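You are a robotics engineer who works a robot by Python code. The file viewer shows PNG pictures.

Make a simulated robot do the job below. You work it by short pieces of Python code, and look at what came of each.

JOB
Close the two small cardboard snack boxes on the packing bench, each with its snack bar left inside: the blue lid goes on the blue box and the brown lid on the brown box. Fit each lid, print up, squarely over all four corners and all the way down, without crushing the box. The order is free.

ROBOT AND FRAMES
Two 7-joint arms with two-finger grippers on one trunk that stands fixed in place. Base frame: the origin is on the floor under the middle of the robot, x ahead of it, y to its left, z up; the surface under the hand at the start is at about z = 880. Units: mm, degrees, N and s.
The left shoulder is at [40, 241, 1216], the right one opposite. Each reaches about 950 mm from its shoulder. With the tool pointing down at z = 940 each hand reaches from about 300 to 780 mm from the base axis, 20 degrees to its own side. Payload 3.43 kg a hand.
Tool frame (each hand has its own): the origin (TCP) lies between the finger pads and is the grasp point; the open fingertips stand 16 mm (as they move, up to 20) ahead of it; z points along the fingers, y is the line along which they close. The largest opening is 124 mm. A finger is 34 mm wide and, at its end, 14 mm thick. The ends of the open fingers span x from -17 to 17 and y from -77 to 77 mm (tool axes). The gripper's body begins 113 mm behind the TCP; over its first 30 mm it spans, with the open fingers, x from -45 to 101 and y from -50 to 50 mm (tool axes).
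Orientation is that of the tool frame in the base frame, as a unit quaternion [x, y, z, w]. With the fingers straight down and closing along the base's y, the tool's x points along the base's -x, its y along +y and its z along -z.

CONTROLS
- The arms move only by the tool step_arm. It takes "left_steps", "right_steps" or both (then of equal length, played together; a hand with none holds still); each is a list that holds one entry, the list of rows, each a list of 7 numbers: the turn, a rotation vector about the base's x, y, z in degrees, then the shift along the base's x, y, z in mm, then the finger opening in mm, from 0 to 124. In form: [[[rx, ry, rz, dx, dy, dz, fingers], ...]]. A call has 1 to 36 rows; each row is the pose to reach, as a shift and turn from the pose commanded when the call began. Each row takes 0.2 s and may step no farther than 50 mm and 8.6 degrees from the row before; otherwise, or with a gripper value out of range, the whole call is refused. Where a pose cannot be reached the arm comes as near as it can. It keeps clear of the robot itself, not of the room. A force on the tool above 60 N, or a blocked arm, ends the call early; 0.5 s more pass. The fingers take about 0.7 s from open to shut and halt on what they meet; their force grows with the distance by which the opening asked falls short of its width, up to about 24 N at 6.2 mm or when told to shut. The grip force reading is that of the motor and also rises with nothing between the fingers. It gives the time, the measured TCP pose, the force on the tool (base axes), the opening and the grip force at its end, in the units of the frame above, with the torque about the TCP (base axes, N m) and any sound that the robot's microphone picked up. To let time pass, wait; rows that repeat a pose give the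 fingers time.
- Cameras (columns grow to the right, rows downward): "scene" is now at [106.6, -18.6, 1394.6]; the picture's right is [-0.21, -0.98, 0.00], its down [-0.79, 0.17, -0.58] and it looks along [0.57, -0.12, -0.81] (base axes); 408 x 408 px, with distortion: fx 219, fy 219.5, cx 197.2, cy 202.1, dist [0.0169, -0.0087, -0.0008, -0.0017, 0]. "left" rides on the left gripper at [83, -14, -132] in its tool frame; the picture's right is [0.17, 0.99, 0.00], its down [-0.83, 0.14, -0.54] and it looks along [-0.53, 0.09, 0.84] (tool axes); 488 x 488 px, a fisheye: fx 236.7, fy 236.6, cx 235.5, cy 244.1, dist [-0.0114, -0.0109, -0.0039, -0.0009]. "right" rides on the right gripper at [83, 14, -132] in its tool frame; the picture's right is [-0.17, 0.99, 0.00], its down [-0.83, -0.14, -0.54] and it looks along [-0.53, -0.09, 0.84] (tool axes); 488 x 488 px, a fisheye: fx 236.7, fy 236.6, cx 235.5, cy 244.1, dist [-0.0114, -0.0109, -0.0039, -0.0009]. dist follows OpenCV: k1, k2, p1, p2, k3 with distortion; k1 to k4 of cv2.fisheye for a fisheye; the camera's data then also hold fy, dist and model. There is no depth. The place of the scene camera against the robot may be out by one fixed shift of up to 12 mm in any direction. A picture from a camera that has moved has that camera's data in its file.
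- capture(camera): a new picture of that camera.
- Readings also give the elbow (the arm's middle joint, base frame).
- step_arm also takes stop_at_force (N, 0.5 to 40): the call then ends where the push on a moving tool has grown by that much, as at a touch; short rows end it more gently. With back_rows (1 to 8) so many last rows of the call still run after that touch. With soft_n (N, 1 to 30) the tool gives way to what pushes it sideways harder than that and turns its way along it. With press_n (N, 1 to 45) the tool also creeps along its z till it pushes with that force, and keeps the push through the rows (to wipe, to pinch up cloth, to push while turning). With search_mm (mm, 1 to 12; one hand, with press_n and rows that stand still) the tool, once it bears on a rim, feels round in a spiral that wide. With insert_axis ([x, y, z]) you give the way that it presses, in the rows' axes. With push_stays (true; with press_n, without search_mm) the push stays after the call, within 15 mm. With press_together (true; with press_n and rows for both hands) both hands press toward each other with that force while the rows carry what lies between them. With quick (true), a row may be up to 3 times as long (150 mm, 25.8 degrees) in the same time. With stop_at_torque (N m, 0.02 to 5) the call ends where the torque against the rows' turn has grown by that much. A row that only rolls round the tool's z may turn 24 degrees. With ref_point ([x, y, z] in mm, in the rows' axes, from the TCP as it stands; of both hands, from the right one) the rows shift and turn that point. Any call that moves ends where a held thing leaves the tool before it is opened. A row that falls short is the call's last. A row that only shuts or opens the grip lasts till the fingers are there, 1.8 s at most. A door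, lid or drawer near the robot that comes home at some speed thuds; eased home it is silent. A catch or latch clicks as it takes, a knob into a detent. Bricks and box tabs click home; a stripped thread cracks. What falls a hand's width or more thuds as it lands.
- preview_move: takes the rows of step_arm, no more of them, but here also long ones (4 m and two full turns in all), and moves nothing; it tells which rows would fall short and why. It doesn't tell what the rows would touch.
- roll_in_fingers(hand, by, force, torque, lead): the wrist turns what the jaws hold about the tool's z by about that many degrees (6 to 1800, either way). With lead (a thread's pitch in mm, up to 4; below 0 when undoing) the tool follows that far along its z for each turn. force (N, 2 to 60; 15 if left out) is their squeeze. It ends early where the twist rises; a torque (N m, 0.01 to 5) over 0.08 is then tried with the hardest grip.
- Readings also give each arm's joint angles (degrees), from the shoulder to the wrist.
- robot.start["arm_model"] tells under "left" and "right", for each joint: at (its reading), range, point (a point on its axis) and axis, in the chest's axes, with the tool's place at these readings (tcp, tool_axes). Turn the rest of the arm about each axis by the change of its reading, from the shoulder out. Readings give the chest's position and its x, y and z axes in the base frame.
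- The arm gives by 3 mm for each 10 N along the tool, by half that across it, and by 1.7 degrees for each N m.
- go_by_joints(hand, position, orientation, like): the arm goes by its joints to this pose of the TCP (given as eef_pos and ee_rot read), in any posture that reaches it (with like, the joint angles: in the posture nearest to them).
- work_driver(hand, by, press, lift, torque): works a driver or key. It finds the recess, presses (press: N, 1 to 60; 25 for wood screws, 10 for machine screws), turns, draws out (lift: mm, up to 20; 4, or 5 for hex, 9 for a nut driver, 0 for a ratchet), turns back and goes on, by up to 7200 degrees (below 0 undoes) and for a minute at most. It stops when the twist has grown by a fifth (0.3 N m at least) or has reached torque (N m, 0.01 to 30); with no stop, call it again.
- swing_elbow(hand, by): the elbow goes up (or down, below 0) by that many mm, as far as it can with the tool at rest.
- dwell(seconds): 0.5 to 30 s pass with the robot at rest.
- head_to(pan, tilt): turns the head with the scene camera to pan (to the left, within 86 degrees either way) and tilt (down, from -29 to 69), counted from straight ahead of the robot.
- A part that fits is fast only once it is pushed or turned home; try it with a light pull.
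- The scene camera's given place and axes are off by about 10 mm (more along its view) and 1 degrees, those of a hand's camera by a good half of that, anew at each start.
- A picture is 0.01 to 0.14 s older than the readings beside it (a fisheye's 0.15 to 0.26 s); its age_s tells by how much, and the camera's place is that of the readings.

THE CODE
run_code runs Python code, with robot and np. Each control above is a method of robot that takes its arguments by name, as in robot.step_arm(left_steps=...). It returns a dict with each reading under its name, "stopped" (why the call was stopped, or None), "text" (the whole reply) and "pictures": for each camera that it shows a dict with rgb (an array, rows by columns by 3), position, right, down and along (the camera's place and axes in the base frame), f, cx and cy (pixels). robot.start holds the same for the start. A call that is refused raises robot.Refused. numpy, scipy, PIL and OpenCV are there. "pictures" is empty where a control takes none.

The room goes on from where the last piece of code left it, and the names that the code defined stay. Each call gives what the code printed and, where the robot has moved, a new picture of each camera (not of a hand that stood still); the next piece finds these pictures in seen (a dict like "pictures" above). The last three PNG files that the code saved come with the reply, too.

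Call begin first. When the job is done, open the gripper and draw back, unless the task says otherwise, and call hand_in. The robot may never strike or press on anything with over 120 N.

Request:
begin()

```text
The code runs in /workdir/runs/start0.
clock: 0.0
left_eef_pos: [324.7, 100.3, 1189.5]
left_ee_rot: [0.047, 0.999, -0.001, 0.0]
left_ft_force: [0.8, 0.5, 0.2]
left_moment: [0.03, -0.01, -0.01]
left_finger_gap: 124.0
left_gripper_force: 0.0
left_joint angles: [111.6, 34.2, -72.4, 123.8, -104.4, 129.4, -135.6]
left_elbow: [331.9, 423.7, 1340.7]
right_eef_pos: [354.6, -217.4, 1124.5]
right_ee_rot: [0.047, 0.999, 0.0, 0.0]
right_ft_force: [0.2, -0.2, -0.5]
right_moment: [-0.03, 0.04, -0.03]
right_finger_gap: 124.2
right_gripper_force: 0.1
right_joint angles: [102.2, 55.2, -73.9, 130.4, -115.7, 132.4, -144.0]
right_elbow: [265.2, -525.3, 1273.8]
chest position: [-0.0, -0.4, 1215.4]
chest axes: [[1.0, 0.0, 0.0], [0.0, 1.0, 0.0], [0.0, 0.0, 1.0]]
head pan, tilt: [-12.1, 54.3]
at 0 s; pictures: scene, right, left
```

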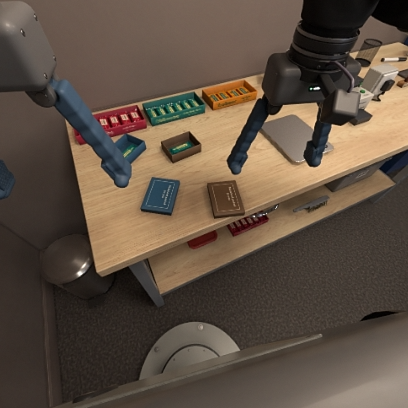

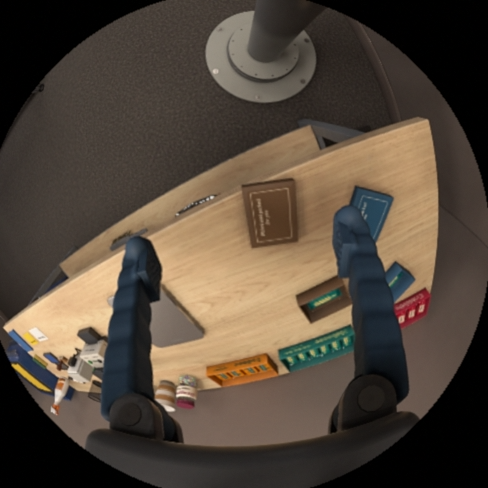

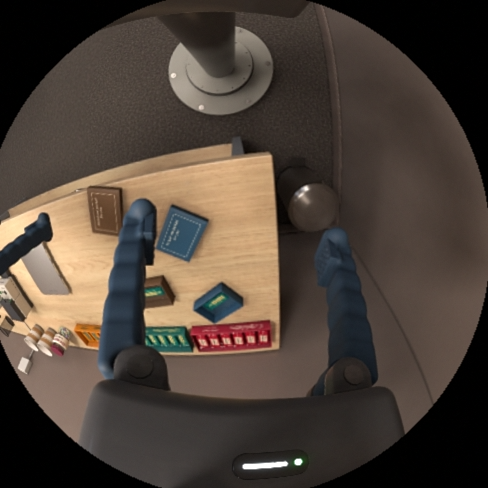

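```python
import cv2, numpy as np
from PIL import Image
print(robot.start.keys())
for k,p in robot.start['pictures'].items():
    print(k,{a:(b if a!='rgb' else b.shape) for a,b in p.items()})
print(robot.start['arm_model'])
def big(p,name,box=None,s=3):
    im=Image.fromarray(p['rgb'])
    if box: im=im.crop(box)
    im=im.resize((im.width*s,im.height*s),Image.BICUBIC); im.save(name)
P=robot.start['pictures']
big(P['scene'],'a.png',(60,70,300,250),5)
big(P['left'],'b.png',(60,150,300,370),5)
big(P['right'],'c.png',(210,150,450,370),5)
```

```text
dict_keys(['stopped', 'text', 'clock', 'left_eef_pos', 'left_ee_rot', 'left_ft_force', 'left_moment', 'left_finger_gap', 'left_gripper_force', 'left_joint angles', 'left_elbow', 'right_eef_pos', 'right_ee_rot', 'right_ft_force', 'right_moment', 'right_finger_gap', 'right_gripper_force', 'right_joint angles', 'right_elbow', 'chest position', 'chest axes', 'head pan, tilt', 'pictures', 'arm_model'])
scene {'position': array([ 106.6,  -18.6, 1394.6]), 'right': array([-0.2092, -0.9779,  0.    ]), 'down': array([-0.7946,  0.17  , -0.5829]), 'along': array([ 0.57  , -0.122 , -0.8126]), 'f': 219.0, 'cx': 197.2, 'cy': 202.1, 'fy': 219.5, 'dist': array([ 0.0169, -0.0087, -0.0008, -0.0017,  0.    ]), 'model': 'radial', 'age_s': 0.055, 'rgb': (408, 408, 3)}
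right {'position': array([ 274.1, -197.1, 1257.8]), 'right': array([2.576e-01, 9.663e-01, 8.000e-04]), 'down': array([ 0.8123, -0.217 ,  0.5412]), 'along': array([ 0.5231, -0.1388, -0.8409]), 'f': 236.7, 'cx': 235.5, 'cy': 244.1, 'fy': 236.6, 'dist': array([-0.0114, -0.0109, -0.0039, -0.0009]), 'model': 'fisheye', 'age_s': 0.262, 'rgb': (488, 488, 3)}
left {'position': array([ 243.2,   96.7, 1322. ]), 'right': array([-7.430e-02,  9.972e-01, -9.000e-04]), 'down': array([0.8409, 0.0631, 0.5375]), 'along': array([ 0.536 ,  0.0392, -0.8432]), 'f': 236.7, 'cx': 235.5, 'cy': 244.1, 'fy': 236.6, 'dist': array([-0.0114, -0.0109, -0.0039, -0.0009]), 'model': 'fisheye', 'age_s': 0.249, 'rgb': (488, 488, 3)}
{'left': {'at': [111.57, 34.22, -72.4, 123.83, -104.4, 129.43, -135.61], 'range': [[-66.0, 170.0], [-23.0, 147.0], [-147.0, 147.0], [2.0, 144.0], [-164.0, 164.0], [-164.0, 164.0], [-172.0, 172.0]], 'point': [[40.0, 168.3, 0.0], [40.0, 241.2, 0.0], [124.5, 303.0, 33.4], [333.8, 422.6, 126.3], [349.1, 320.4, 166.8], [325.0, 101.4, 218.4], [325.0, 101.3, 163.4]], 'axis': [[0.0, -1.0, 0.0], [-0.3677, 0.0, 0.9299], [-0.769, -0.5623, -0.3041], [0.5086, -0.25, -0.8239], [0.1064, 0.9678, -0.228], [0.6604, 0.5616, 0.4985], [0.0009, 0.0018, 1.0]], 'slides': [False, False, False, False, False, False, False], 'tcp': [324.8, 101.0, -26.6], 'tool_axes': [[-0.9958, 0.0916, 0.0007], [0.0916, 0.9958, -0.0019], [-0.0009, -0.0018, -1.0]]}, 'right': {'at': [102.23, 55.21, -73.86, 130.38, -115.69, 132.43, -144.04], 'range': [[-66.0, 170.0], [-23.0, 147.0], [-147.0, 147.0], [2.0, 144.0], [-164.0, 164.0], [-164.0, 164.0], [-172.0, 172.0]], 'point': [[40.0, -168.4, 0.0], [40.0, -241.3, 0.0], [101.3, -331.5, 13.3], [266.5, -524.9, 58.0], [313.5, -432.3, 97.0], [354.5, -217.4, 154.9], [354.4, -217.4, 99.9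]], 'axis': [[0.0, -1.0, 0.0], [0.2118, 0.0, -0.9773], [0.5577, -0.8212, 0.1209], [-0.4266, -0.1586, 0.8904], [0.1811, 0.9496, 0.2559], [-0.4408, 0.7455, -0.4999], [-0.0002, 0.0002, -1.0]], 'slides': [False, False, False, False, False, False, False], 'tcp': [354.4, -217.4, -90.1], 'tool_axes': [[-0.9956, 0.0935, 0.0002], [0.0935, 0.9956, 0.0002], [-0.0002, 0.0002, -1.0]]}}
at 0 s; pictures: a.png, b.png, c.png
```

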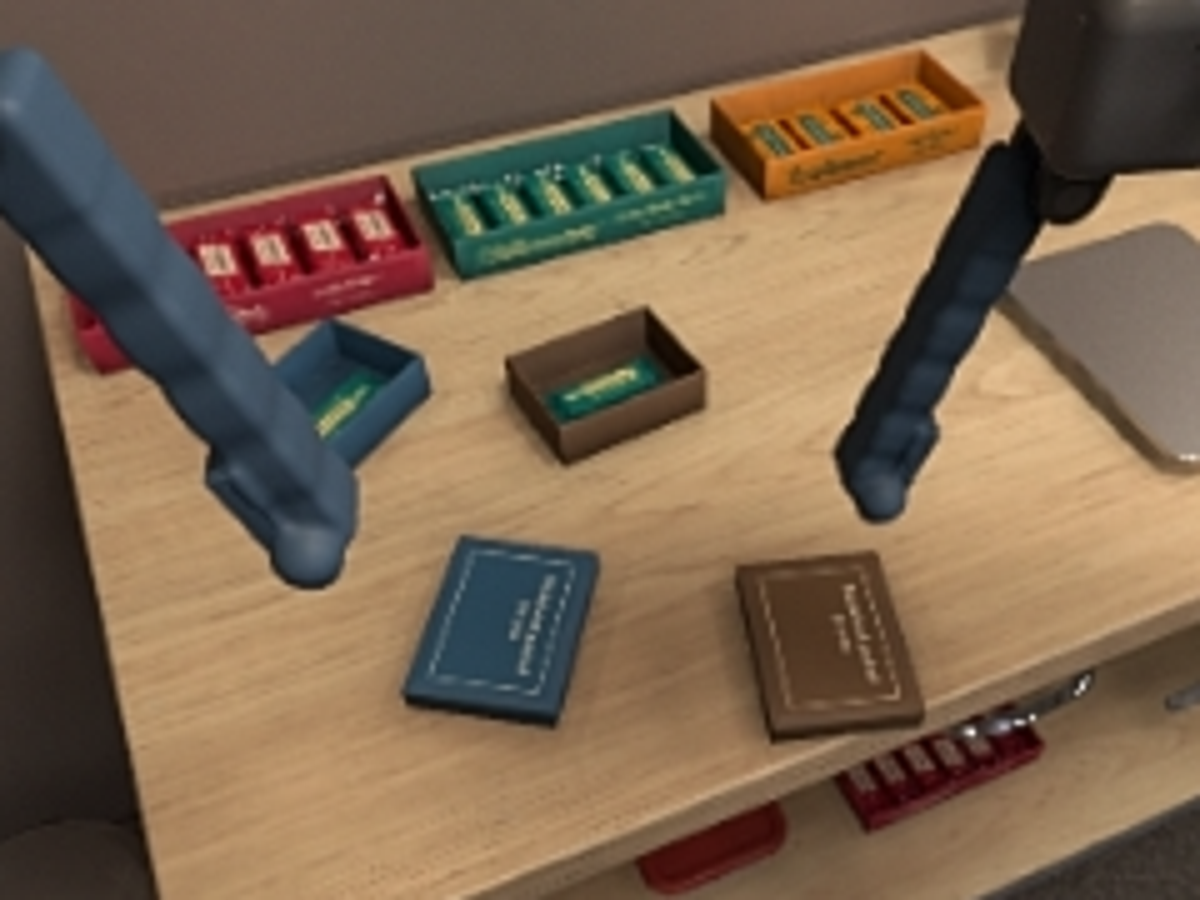

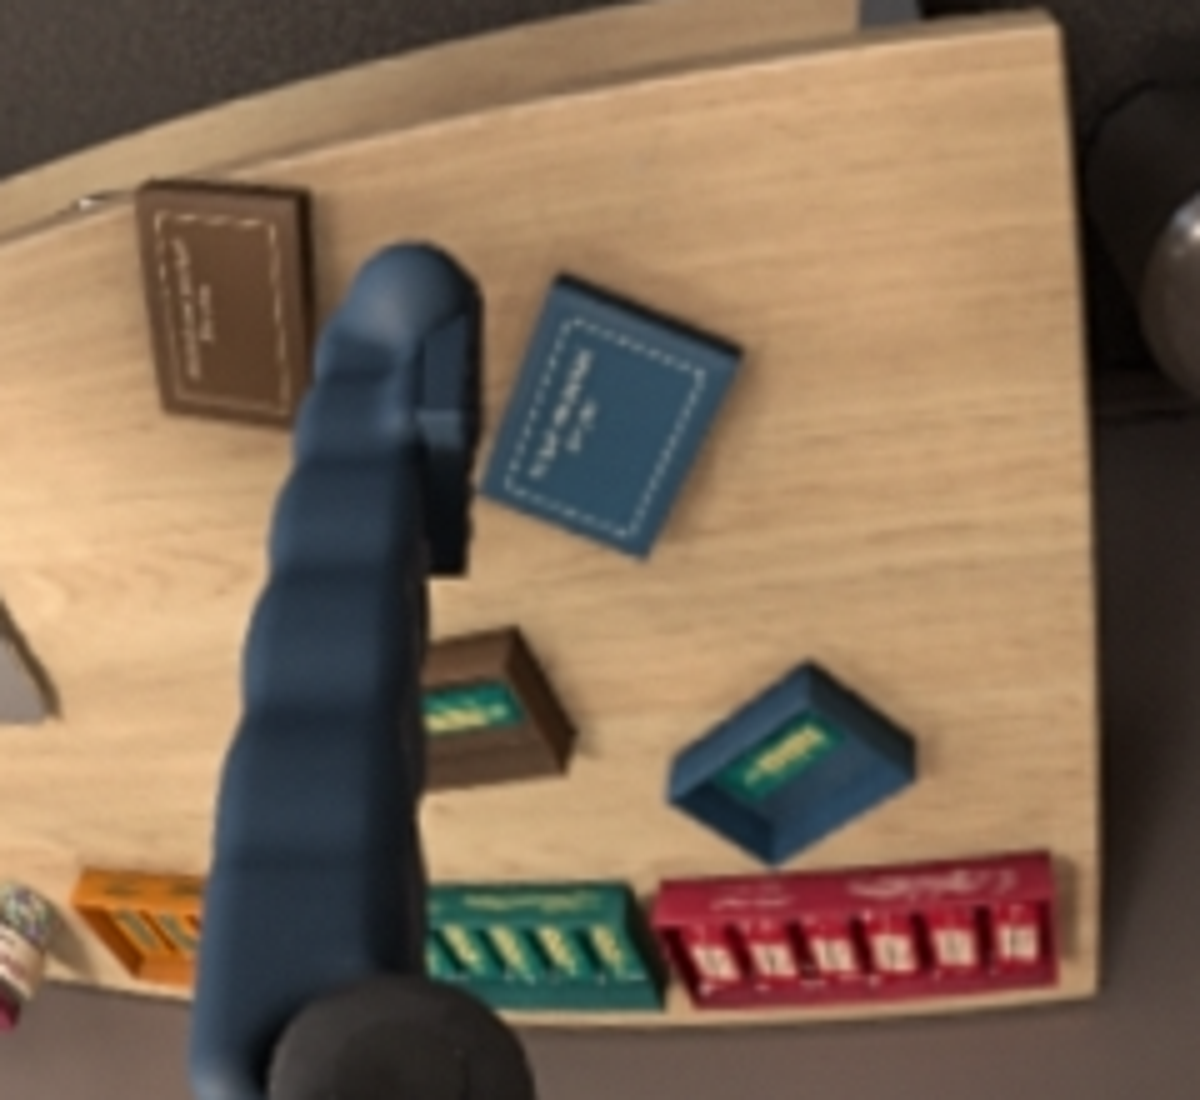

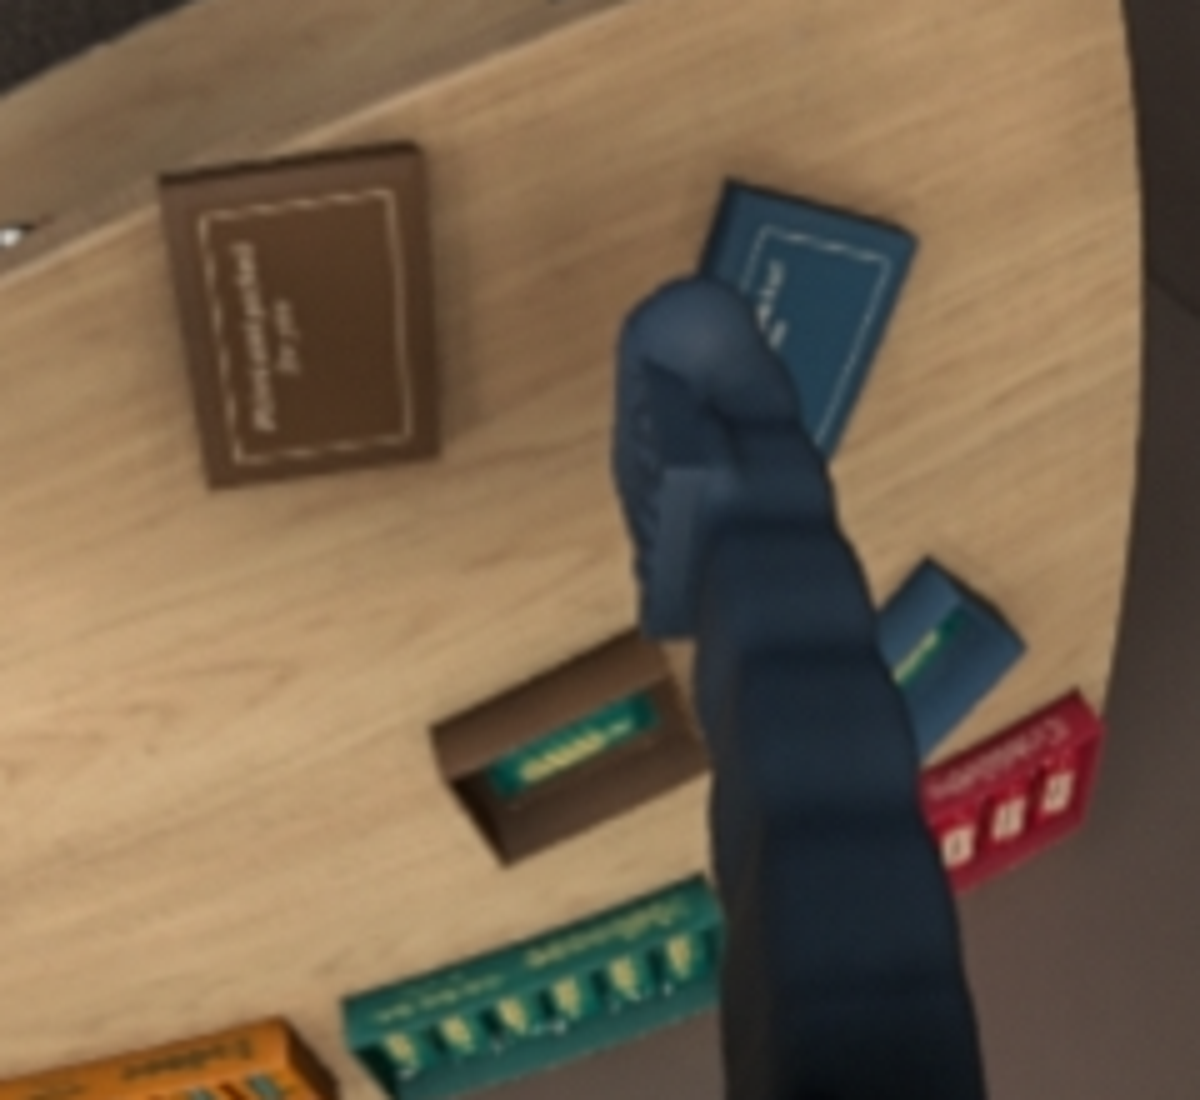

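```python
from scipy.spatial.transform import Rotation as R
from scipy.optimize import least_squares
def K(p): return np.array([[p['f'],0,p['cx']],[0,p['fy'],p['cy']],[0,0,1.]])
def Rc(p):
    M=np.array([p['right'],p['down'],p['along']]).T
    u,s,vt=np.linalg.svd(M); return u@vt
def rayc(p,uv):
    uv=np.array(uv,float).reshape(-1,1,2)
    if p['model']=='fisheye': n=cv2.fisheye.undistortPoints(uv,K(p),np.array(p['dist'],float))
    else: n=cv2.undistortPoints(uv,K(p),np.array(p['dist'],float))
    n=n.reshape(-1,2); d=np.c_[n,np.ones(len(n))]
    return d/np.linalg.norm(d,axis=1)[:,None]
def ray(p,uv): return rayc(p,uv)@Rc(p).T
def onz(p,uv,z):
    d=ray(p,uv); t=(z-p['position'][2])/d[:,2]; return p['position']+d*t[:,None]
def projc(p,X):
    if p['model']=='fisheye':
        r=np.hypot(X[:,0],X[:,1])+1e-12; th=np.arctan2(r,X[:,2]); k=p['dist']
        td=th*(1+k[0]*th**2+k[1]*th**4+k[2]*th**6+k[3]*th**8)
        return np.c_[p['f']*td*X[:,0]/r+p['cx'],p['fy']*td*X[:,1]/r+p['cy']]
    return cv2.projectPoints(X.reshape(-1,1,3),np.zeros(3),np.zeros(3),K(p),np.array(p['dist'],float))[0].reshape(-1,2)
def proj(p,X):
    X=(np.array(X,float).reshape(-1,3)-p['position'])@Rc(p)
    return projc(p,X)
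def tri(obs):
    A=np.zeros((3,3));b=np.zeros(3)
    for p,uv in obs:
        d=ray(p,uv)[0];M=np.eye(3)-np.outer(d,d);A+=M;b+=M@p['position']
    X=np.linalg.solve(A,b)
    return X,[np.round(proj(p,X)[0]-uv,1) for p,uv in obs]
def px(u,v,x0,y0,s): return (x0+(u+.5)/s-.5,y0+(v+.5)/s-.5)
S=lambda u,v:(P['scene'],px(u,v,60,70,5));L=lambda u,v:(P['left'],px(u,v,60,150,5));Rr=lambda u,v:(P['right'],px(u,v,210,150,5))
np.set_printoptions(precision=1,suppress=True,linewidth=150)
pts={'bl_nearL':[S(403,692),L(740,362),Rr(916,243)],'bl_nearR':[S(556,713),L(556,284),Rr(726,186)],'bl_farL':[S(462,536),L(645,560)],'bl_farR':[S(599,552),L(480,492)],
'br_nearL':[S(770,730),L(300,195),Rr(420,152)],'br_nearR':[S(925,713),L(136,190),Rr(160,186)],'br_farR':[S(877,551),L(165,412),Rr(210,491)],'br_farL':[S(736,568),Rr(437,455)],
'brbox_nearR':[S(705,370),Rr(441,778)],'brbox_farR':[S(645,308),Rr(508,866)],'brbox_nearL':[S(559,429),L(503,665)],'brbox_farL':[S(505,358),L(567,772)],
'blbox_far':[S(333,319),L(773,865)],'blbox_R':[S(422,357),L(670,800)]}
for k,v in pts.items(): print(k,*tri(v))
```

```text
bl_nearL [468.3  59.  899.1] [array([ 1.5, -0.6]), array([1.2, 2.2]), array([ 0.1, -2.8])]
bl_nearR [440.8 -19.9 888.5] [array([1.4, 0.6]), array([0.7, 1.4]), array([ 1. , -0.5])]
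bl_farL [545.4  19.3 928.7] [array([-0.1,  0.4]), array([-0.3,  0.5])]
bl_farR [525.  -55.1 918.4] [array([-0.2,  0.8]), array([-0.6,  1. ])]
br_nearL [ 403.9 -131.6  891.3] [array([1.4, 0.6]), array([0.5, 2.1]), array([ 1.1, -1.6])]
br_nearR [ 397.3 -217.2  891.6] [array([1.4, 0.3]), array([0.5, 0.9]), array([ 1.3, -0.6])]
br_farR [ 513.7 -227.6  892.2] [array([1.4, 0.5]), array([0.3, 2.1]), array([ 1.2, -1.8])]
br_farL [ 537.8 -141.7  871.8] [array([0. , 0.1]), array([0.1, 0.1])]
brbox_nearR [ 709.9 -160.   885.7] [array([-0. , -0.2]), array([-0.1, -0.3])]
brbox_farR [ 781.9 -130.8  892. ] [array([-0. , -0.7]), array([-0.1, -1. ])]
brbox_nearL [597.3 -45.4 948.1] [array([-0.2,  1. ]), array([-0.5,  1.2])]
brbox_farL [660.3 -21.6 952.5] [array([-0.2,  1.3]), array([-0.6,  1.5])]
blbox_far [703.9  77.7 963.9] [array([-0.1,  1.4]), array([-0.6,  1.5])]
blbox_R [671.7  27.8 953.3] [array([-0.1,  1.1]), array([-0.5,  1.2])]
at 0 s; pictures: none, as the robot has not moved
```

```python
import pickle
state={k:v for k,v in robot.start.items()}
def upd(r):
    for k,v in r.items():
        if k!='pictures': state[k]=v
    return r
def pose(h): return np.array(state[h+'_eef_pos'],float),R.from_quat(state[h+'_ee_rot'])
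D0=R.from_matrix(np.diag([-1.,1,-1]))
def ori(yaw,pitch=0,roll=0):
    # pitch: about the yawed y axis ; roll about yawed x axis
    return R.from_euler('z',yaw,degrees=True)*R.from_euler('y',pitch,degrees=True)*R.from_euler('x',roll,degrees=True)*D0
grip={'left':124,'right':124}
def rows_to(h,pos,rot,g=None,step=40,astep=7,hold=0,n=None):
    p0,r0=pose(h)
    dp=np.array(pos,float)-p0
    rv=np.zeros(3) if rot is None else (rot*r0.inv()).as_rotvec(degrees=True)
    if n is None: n=int(max(1,np.ceil(np.linalg.norm(dp)/step),np.ceil(np.linalg.norm(rv)/astep)))
    g=grip[h] if g is None else g
    rows=[[*map(float,rv*(i+1)/n),*map(float,dp*(i+1)/n),float(g)] for i in range(n)]
    return rows+[rows[-1]]*hold
def show(r,h):
    p,q=pose(h); e=(q*D0.inv()).as_euler('ZYX',degrees=True)
    print(h,'pos',p,'ypr',np.round(e,2).tolist(),'F',state[h+'_ft_force'],'M',state[h+'_moment'],'gap',state[h+'_finger_gap'],'gf',state[h+'_gripper_force'],'stop',r.get('stopped'))
def move(h,pos,rot=None,g=None,step=40,astep=7,hold=1,**kw):
    rows=rows_to(h,pos,rot,g,step,astep,hold)
    if g is not None: grip[h]=g
    r=upd(robot.step_arm(**{h+'_steps':[rows]},**kw)); show(r,h); return r
def prev(h,pos,rot):
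    r=robot.preview_move(**{h+'_steps':[rows_to(h,pos,rot)]}); print(r['text'])
views=[]
def snap(h,tag=''):
    r=upd(robot.capture(camera=h)); p=r['pictures'][h]; p['h']=h; p['tag']=tag
    if h!='scene': p['tcp'],p['rot']=pose(h)
    views.append(p); return p
prev('right',[470,-170,1020],ori(-5))
r=move('right',[470,-170,1020],ori(-5))
print(r['text'])
upd(robot.dwell(seconds=0.5))
r=robot.capture(camera='right'); print(r.keys(), r['text'])
p=snap('right'); big(p,'a.png',None,2)
```

```text
every row is in reach
right pos [ 469.6 -170.2 1020.1] ypr [-4.81, -0.01, -0.34] F [-0.1, 0.1, -0.4] M [-0.01, 0.02, 0.0] gap 124.2 gf 0.2 stop None
clock: 1.7
left_eef_pos: [324.8, 100.3, 1189.4]
left_ee_rot: [0.047, 0.999, -0.001, 0.0]
left_ft_force: [-0.4, -0.2, -0.4]
left_moment: [0.02, 0.03, -0.05]
left_finger_gap: 124.0
left_gripper_force: 0.0
left_joint angles: [111.6, 34.2, -72.4, 123.8, -104.4, 129.4, -135.6]
left_elbow: [331.9, 423.7, 1340.7]
right_eef_pos: [469.6, -170.2, 1020.1]
right_ee_rot: [0.042, 0.999, -0.003, 0.0]
right_ft_force: [-0.1, 0.1, -0.4]
right_moment: [-0.01, 0.02, 0.0]
right_finger_gap: 124.2
right_gripper_force: 0.2
right_joint angles: [91.6, 43.2, -83.9, 113.1, -126.4, 118.8, -145.2]
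right_elbow: [328.0, -468.3, 1226.9]
right joints allow a turn about the tool's z of: [340.0, -30.0]
chest position: [0.1, -0.3, 1215.4]
chest axes: [[1.0, 0.0, -0.0001], [0.0, 1.0, 0.0], [0.0001, 0.0, 1.0]]
head pan, tilt: [-12.1, 54.3]
dict_keys(['stopped', 'text', 'taken', 'pictures']) taken
at 2 s; pictures: scene, right, a.png
```

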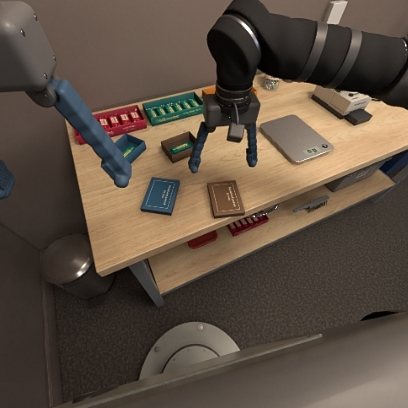

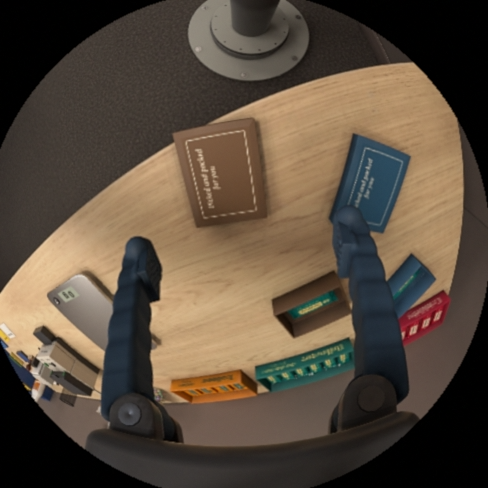

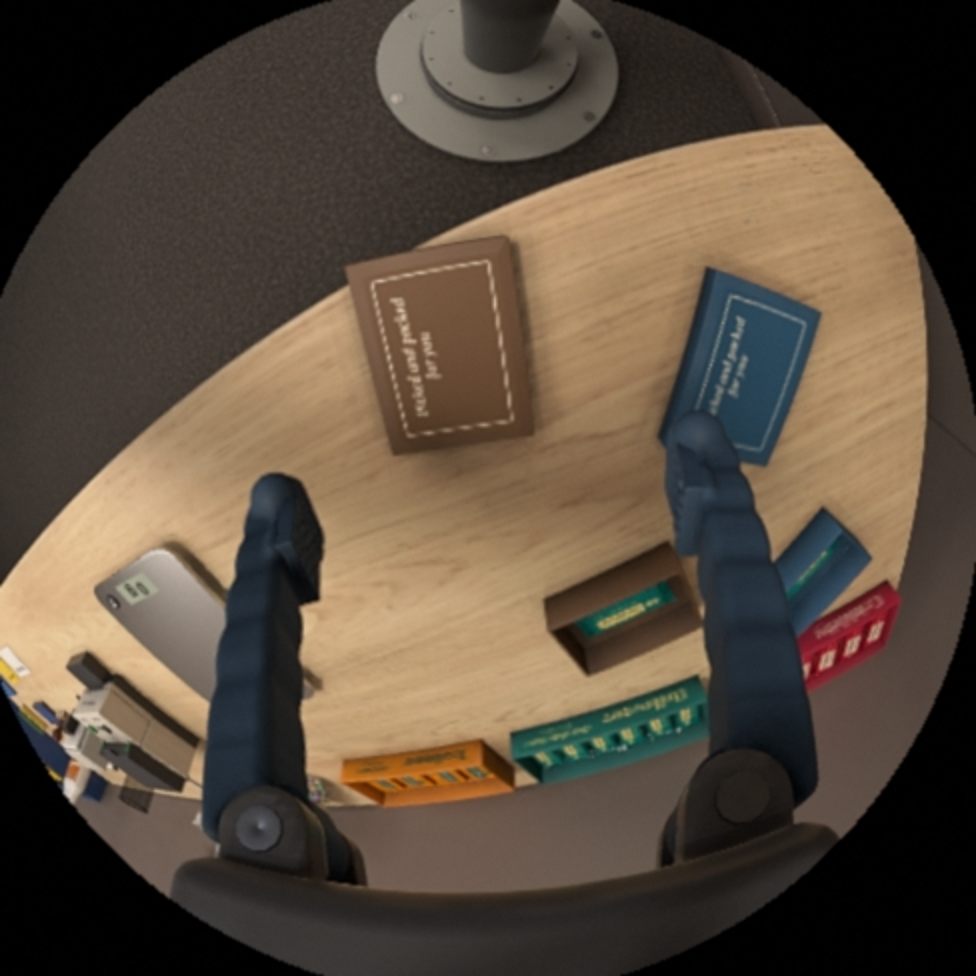

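```python
def look(h,pos,rot,tag=''):
    move(h,pos,rot,hold=2); upd(robot.dwell(seconds=0.5)); return snap(h,tag)
def montage(ps,name,s=1.5,cols=3):
    ims=[cv2.resize(p['rgb'] if isinstance(p,dict) else p,None,fx=s,fy=s,interpolation=cv2.INTER_CUBIC) for p in ps]
    while len(ims)%cols: ims.append(np.zeros_like(ims[0]))
    Image.fromarray(np.vstack([np.hstack(ims[i:i+cols]) for i in range(0,len(ims),cols)])).save(name)
look('right',[440,-180,960],ori(-5))
look('right',[460,-180,980],ori(-70))
look('right',[560,-130,1020],ori(-70))
look('right',[680,-90,1010],ori(-70))
montage(views[1:],'a.png',1.5,2)
```

```text
right pos [ 438.7 -181.1  959.8] ypr [-5.39, -0.22, 0.24] F [-0.1, 0.5, -0.1] M [-0.03, 0.02, 0.01] gap 124.2 gf 0.1 stop None
right pos [ 462.2 -178.8  981.5] ypr [-69.96, 0.23, 0.12] F [-0.1, 0.5, -0.1] M [0.0, 0.0, -0.02] gap 124.2 gf 0.0 stop None
right pos [ 559.3 -127.9 1019.3] ypr [-69.8, -0.07, -0.09] F [-0.4, 0.2, -0.3] M [-0.04, 0.02, 0.01] gap 124.2 gf 0.0 stop None
right pos [ 679.7  -90.4 1008.7] ypr [-69.89, 0.19, -0.13] F [0.2, 0.7, -0.4] M [0.01, 0.0, 0.01] gap 124.2 gf 0.0 stop None
at 10 s; pictures: scene, right, a.png
```

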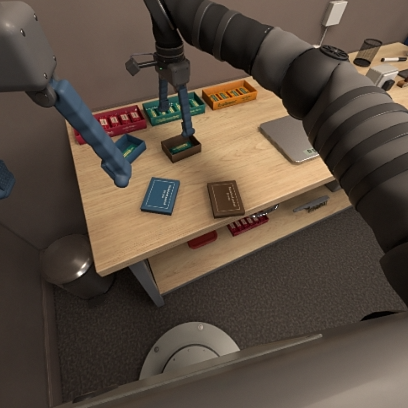

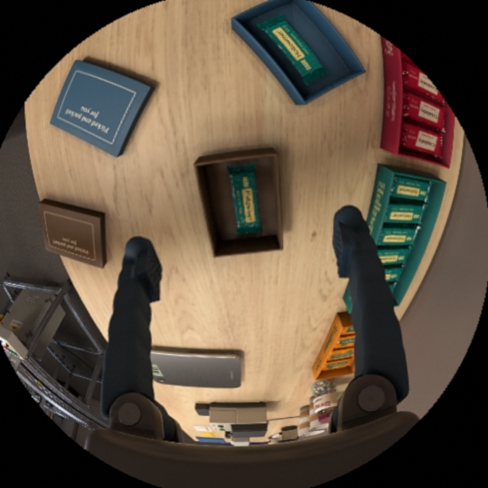

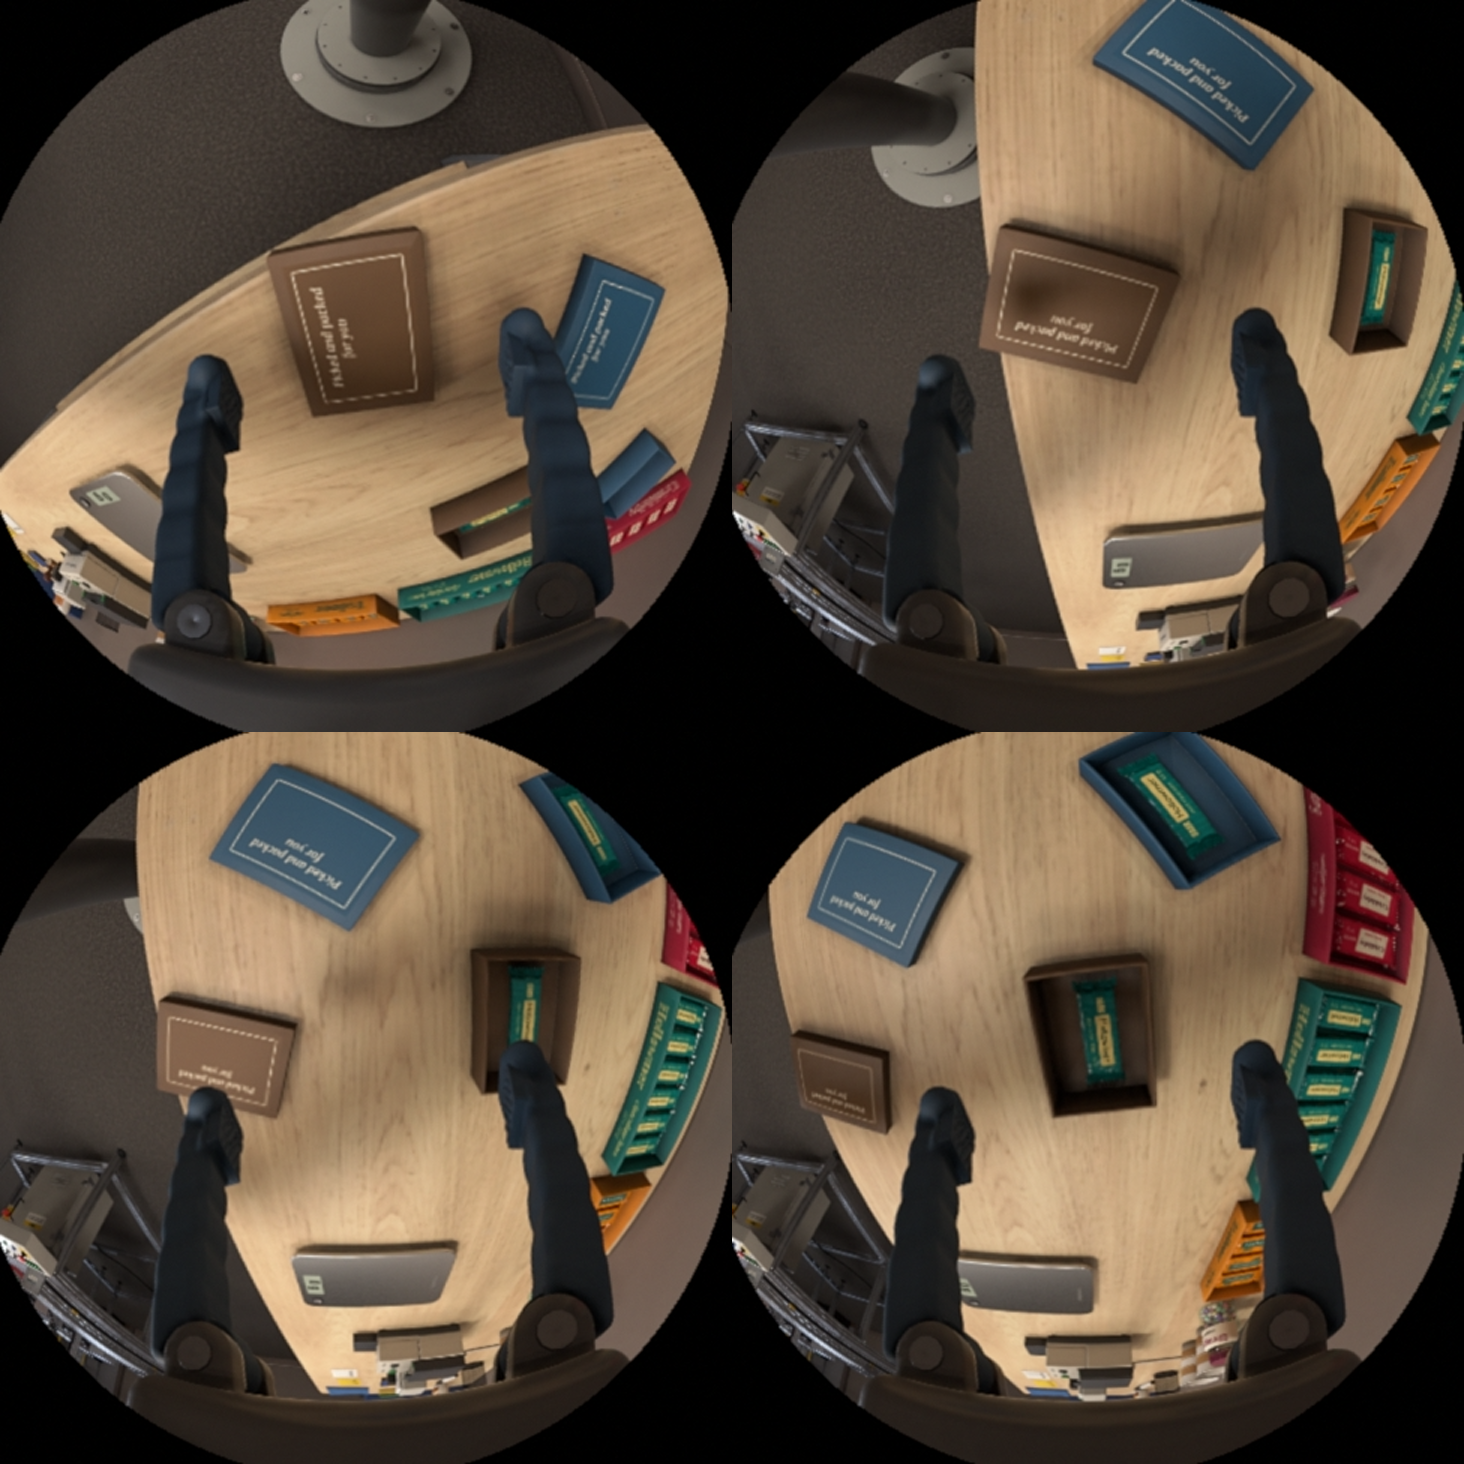

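```python
n0=len(views)
look('right',[685,-65,965],ori(-70))
look('right',[670,-80,990],ori(-5))
prev('right',[680,60,990],ori(-5))
look('right',[680,60,990],ori(-5))
prev('right',[690,90,975],ori(-45))
look('right',[690,90,975],ori(-45))
montage(views[n0:],'a.png',1.5,2)
```

```text
right pos [686.4 -64.3 965.4] ypr [-69.96, -0.07, -0.09] F [-0.2, 1.0, 0.2] M [0.0, -0.02, 0.01] gap 124.2 gf 0.1 stop None
right pos [670.1 -80.7 990.5] ypr [-5.27, -0.23, 0.01] F [0.0, 0.7, -0.2] M [-0.06, -0.01, 0.03] gap 124.2 gf 0.0 stop None
right hand would fall short: row 4 (row 4: joint 7 at its end (1 is at the shoulder); short by 13.0 mm and 0.0 degrees; no clear posture reaches the last pose from here; it does with the tool turned by [10.0, -11.0, 0.0] degrees about the base axes)
right pos [677.3  45.7 992.2] ypr [-4.81, -0.23, 0.01] F [1.0, 0.6, -0.4] M [0.0, 0.0, 0.02] gap 124.2 gf 0.0 stop None
right hand would fall short: row 2, 3, 4, 5, 6 (row 2: the arm is stretched; short by 5.0 mm and 3.0 degrees; no clear posture reaches the last pose from here; it does with the tool turned by [21.0, -21.0, 0.0] degrees about the base axes)
right pos [677.2  56.  985.4] ypr [-14.93, -0.65, 0.32] F [0.4, 0.1, -0.5] M [-0.01, -0.01, 0.03] gap 124.2 gf 0.1 stop None
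at 18 s; pictures: scene, right, a.png
```

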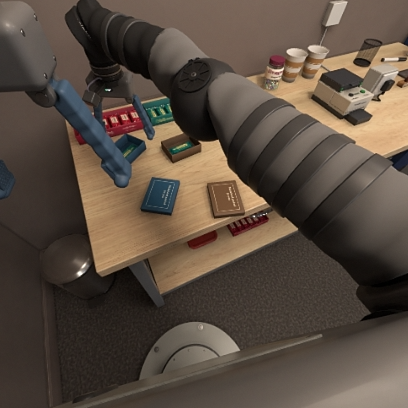

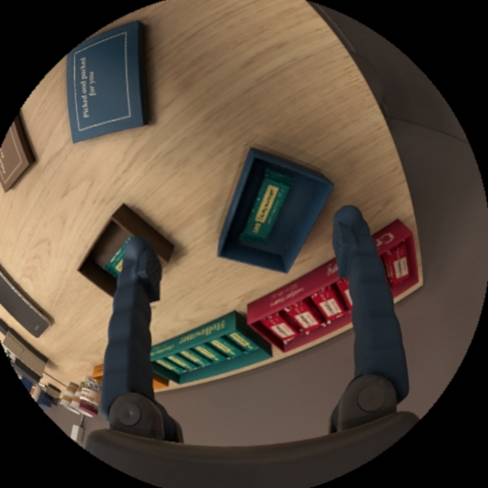

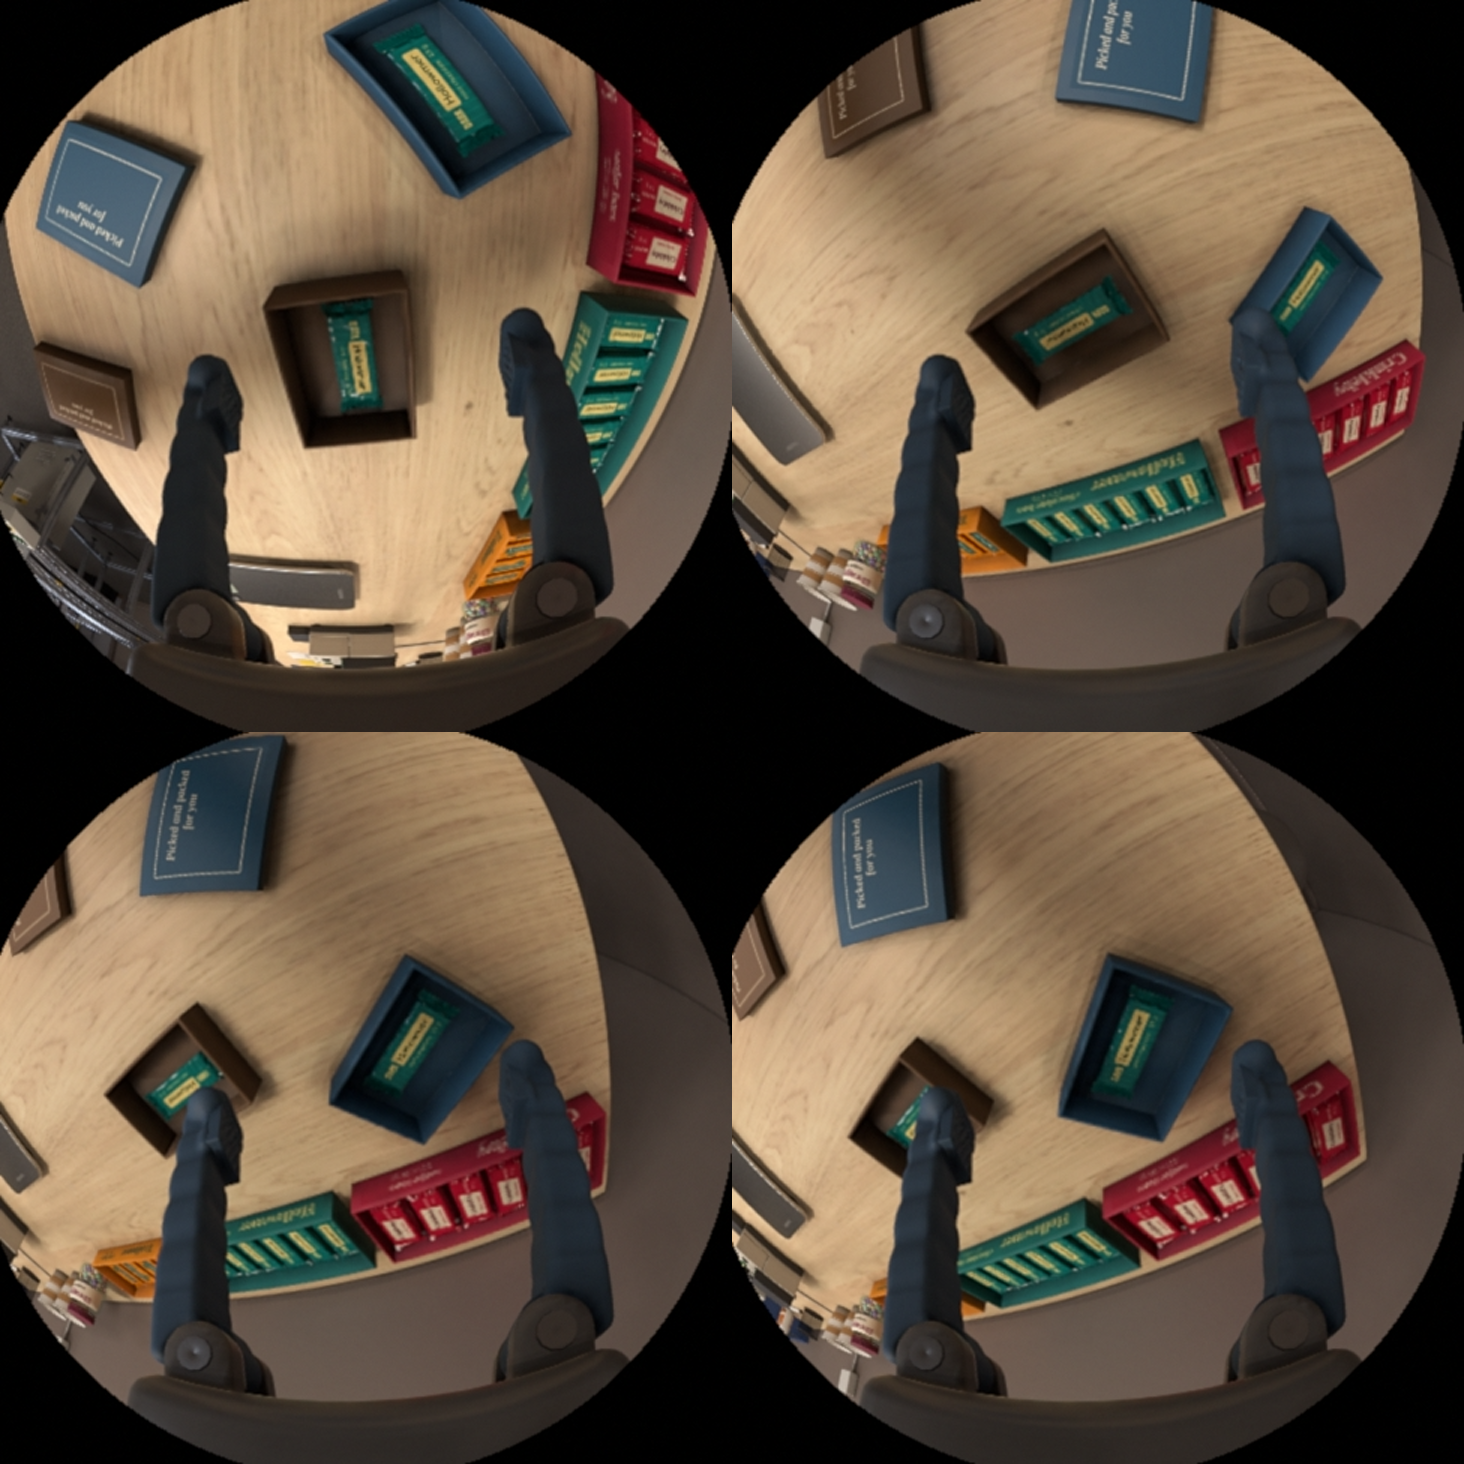

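```python
move('right',[640,-60,1030],ori(-10))
look('right',[480,-260,1040],ori(-5))
prev('left',[470,10,1020],ori(-20))
n0=len(views)
r=move('left',[470,30,1020],ori(-5)); print(r['text'])
snap('left')
```

```text
right pos [ 638.9  -59.7 1032. ] ypr [-10.21, 0.26, 0.32] F [0.1, -0.6, 0.0] M [0.02, 0.01, 0.02] gap 124.2 gf 0.1 stop None
right pos [ 480.4 -260.7 1040.9] ypr [-4.81, -0.58, -0.09] F [-0.1, 0.2, 0.4] M [0.01, -0.04, 0.0] gap 124.2 gf 0.1 stop None
every row is in reach
left pos [ 472.1   33.8 1017.9] ypr [-4.7, 0.35, 0.1] F [0.9, -1.0, 0.3] M [-0.01, 0.03, -0.01] gap 124.0 gf 0.1 stop None
clock: 23.8
left_eef_pos: [472.1, 33.8, 1017.9]
left_ee_rot: [0.041, 0.999, 0.001, -0.003]
left_ft_force: [0.9, -1.0, 0.3]
left_moment: [-0.01, 0.03, -0.01]
left_finger_gap: 124.0
left_gripper_force: 0.1
left_joint angles: [95.6, 23.1, -89.3, 103.5, -120.7, 112.2, -140.9]
left_elbow: [385.4, 357.6, 1250.8]
right_eef_pos: [480.7, -260.6, 1040.9]
right_ee_rot: [0.042, 0.999, -0.003, 0.002]
right_ft_force: [-0.1, -1.0, -0.9]
right_moment: [0.01, 0.0, -0.01]
right_finger_gap: 124.2
right_gripper_force: 0.0
right_joint angles: [123.3, 50.3, -121.0, 111.8, -101.0, 94.3, -149.4]
right_elbow: [261.5, -503.4, 1345.7]
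left joints allow a turn about the tool's z of: [30.0, -340.0]
chest position: [0.1, -0.5, 1215.4]
chest axes: [[1.0, 0.0, -0.0001], [0.0, 1.0, 0.0001], [0.0001, -0.0001, 1.0]]
head pan, tilt: [-12.1, 54.3]
at 24 s; pictures: scene, right, left
```

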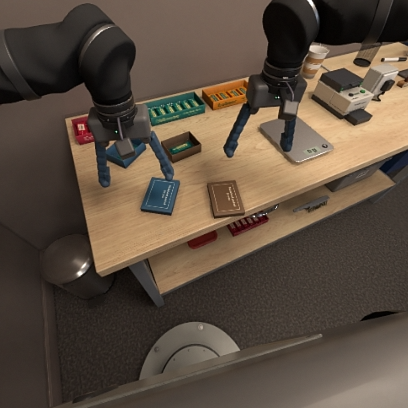

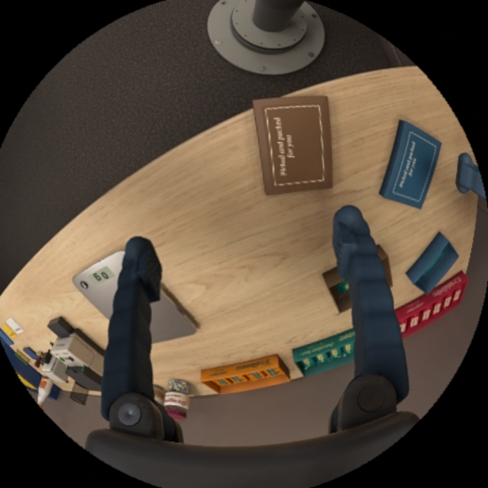

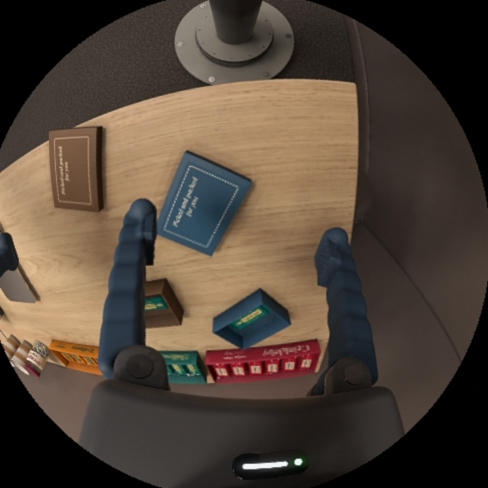

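```python
n0=len(views)
look('left',[470,10,965],ori(-20))
look('left',[500,20,990],ori(50))
prev('left',[690,90,1000],ori(30))
look('left',[660,70,1000],ori(30))
prev('left',[695,90,975],ori(-42))
prev('left',[695,90,925],ori(-42))
montage(views[n0:],'a.png',1.5,2)
```

```text
left pos [470.    7.3 965.8] ypr [-20.28, -0.13, -0.09] F [0.1, -0.7, -1.2] M [0.02, 0.0, -0.02] gap 124.0 gf 0.2 stop None
left pos [498.1  21.2 990.8] ypr [49.8, 0.05, -0.1] F [0.9, 0.2, 0.7] M [0.0, 0.03, 0.01] gap 124.0 gf 0.1 stop None
every row is in reach
left pos [658.5  68.4 998.1] ypr [30.27, -0.14, 0.08] F [-0.1, -0.8, 0.4] M [0.0, 0.01, 0.0] gap 124.0 gf 0.1 stop None
left hand would fall short: row 6, 7, 8, 9, 10, 11 (row 6: joint 7 at its end (1 is at the shoulder); short by 5.0 mm and 7.0 degrees; another posture of the arm reaches the last pose)
left hand would fall short: row 6, 7, 8, 9, 10, 11 (row 6: joint 7 at its end (1 is at the shoulder); short by 7.0 mm and 6.0 degrees; another posture of the arm reaches the last pose)
at 31 s; pictures: scene, left, a.png
```

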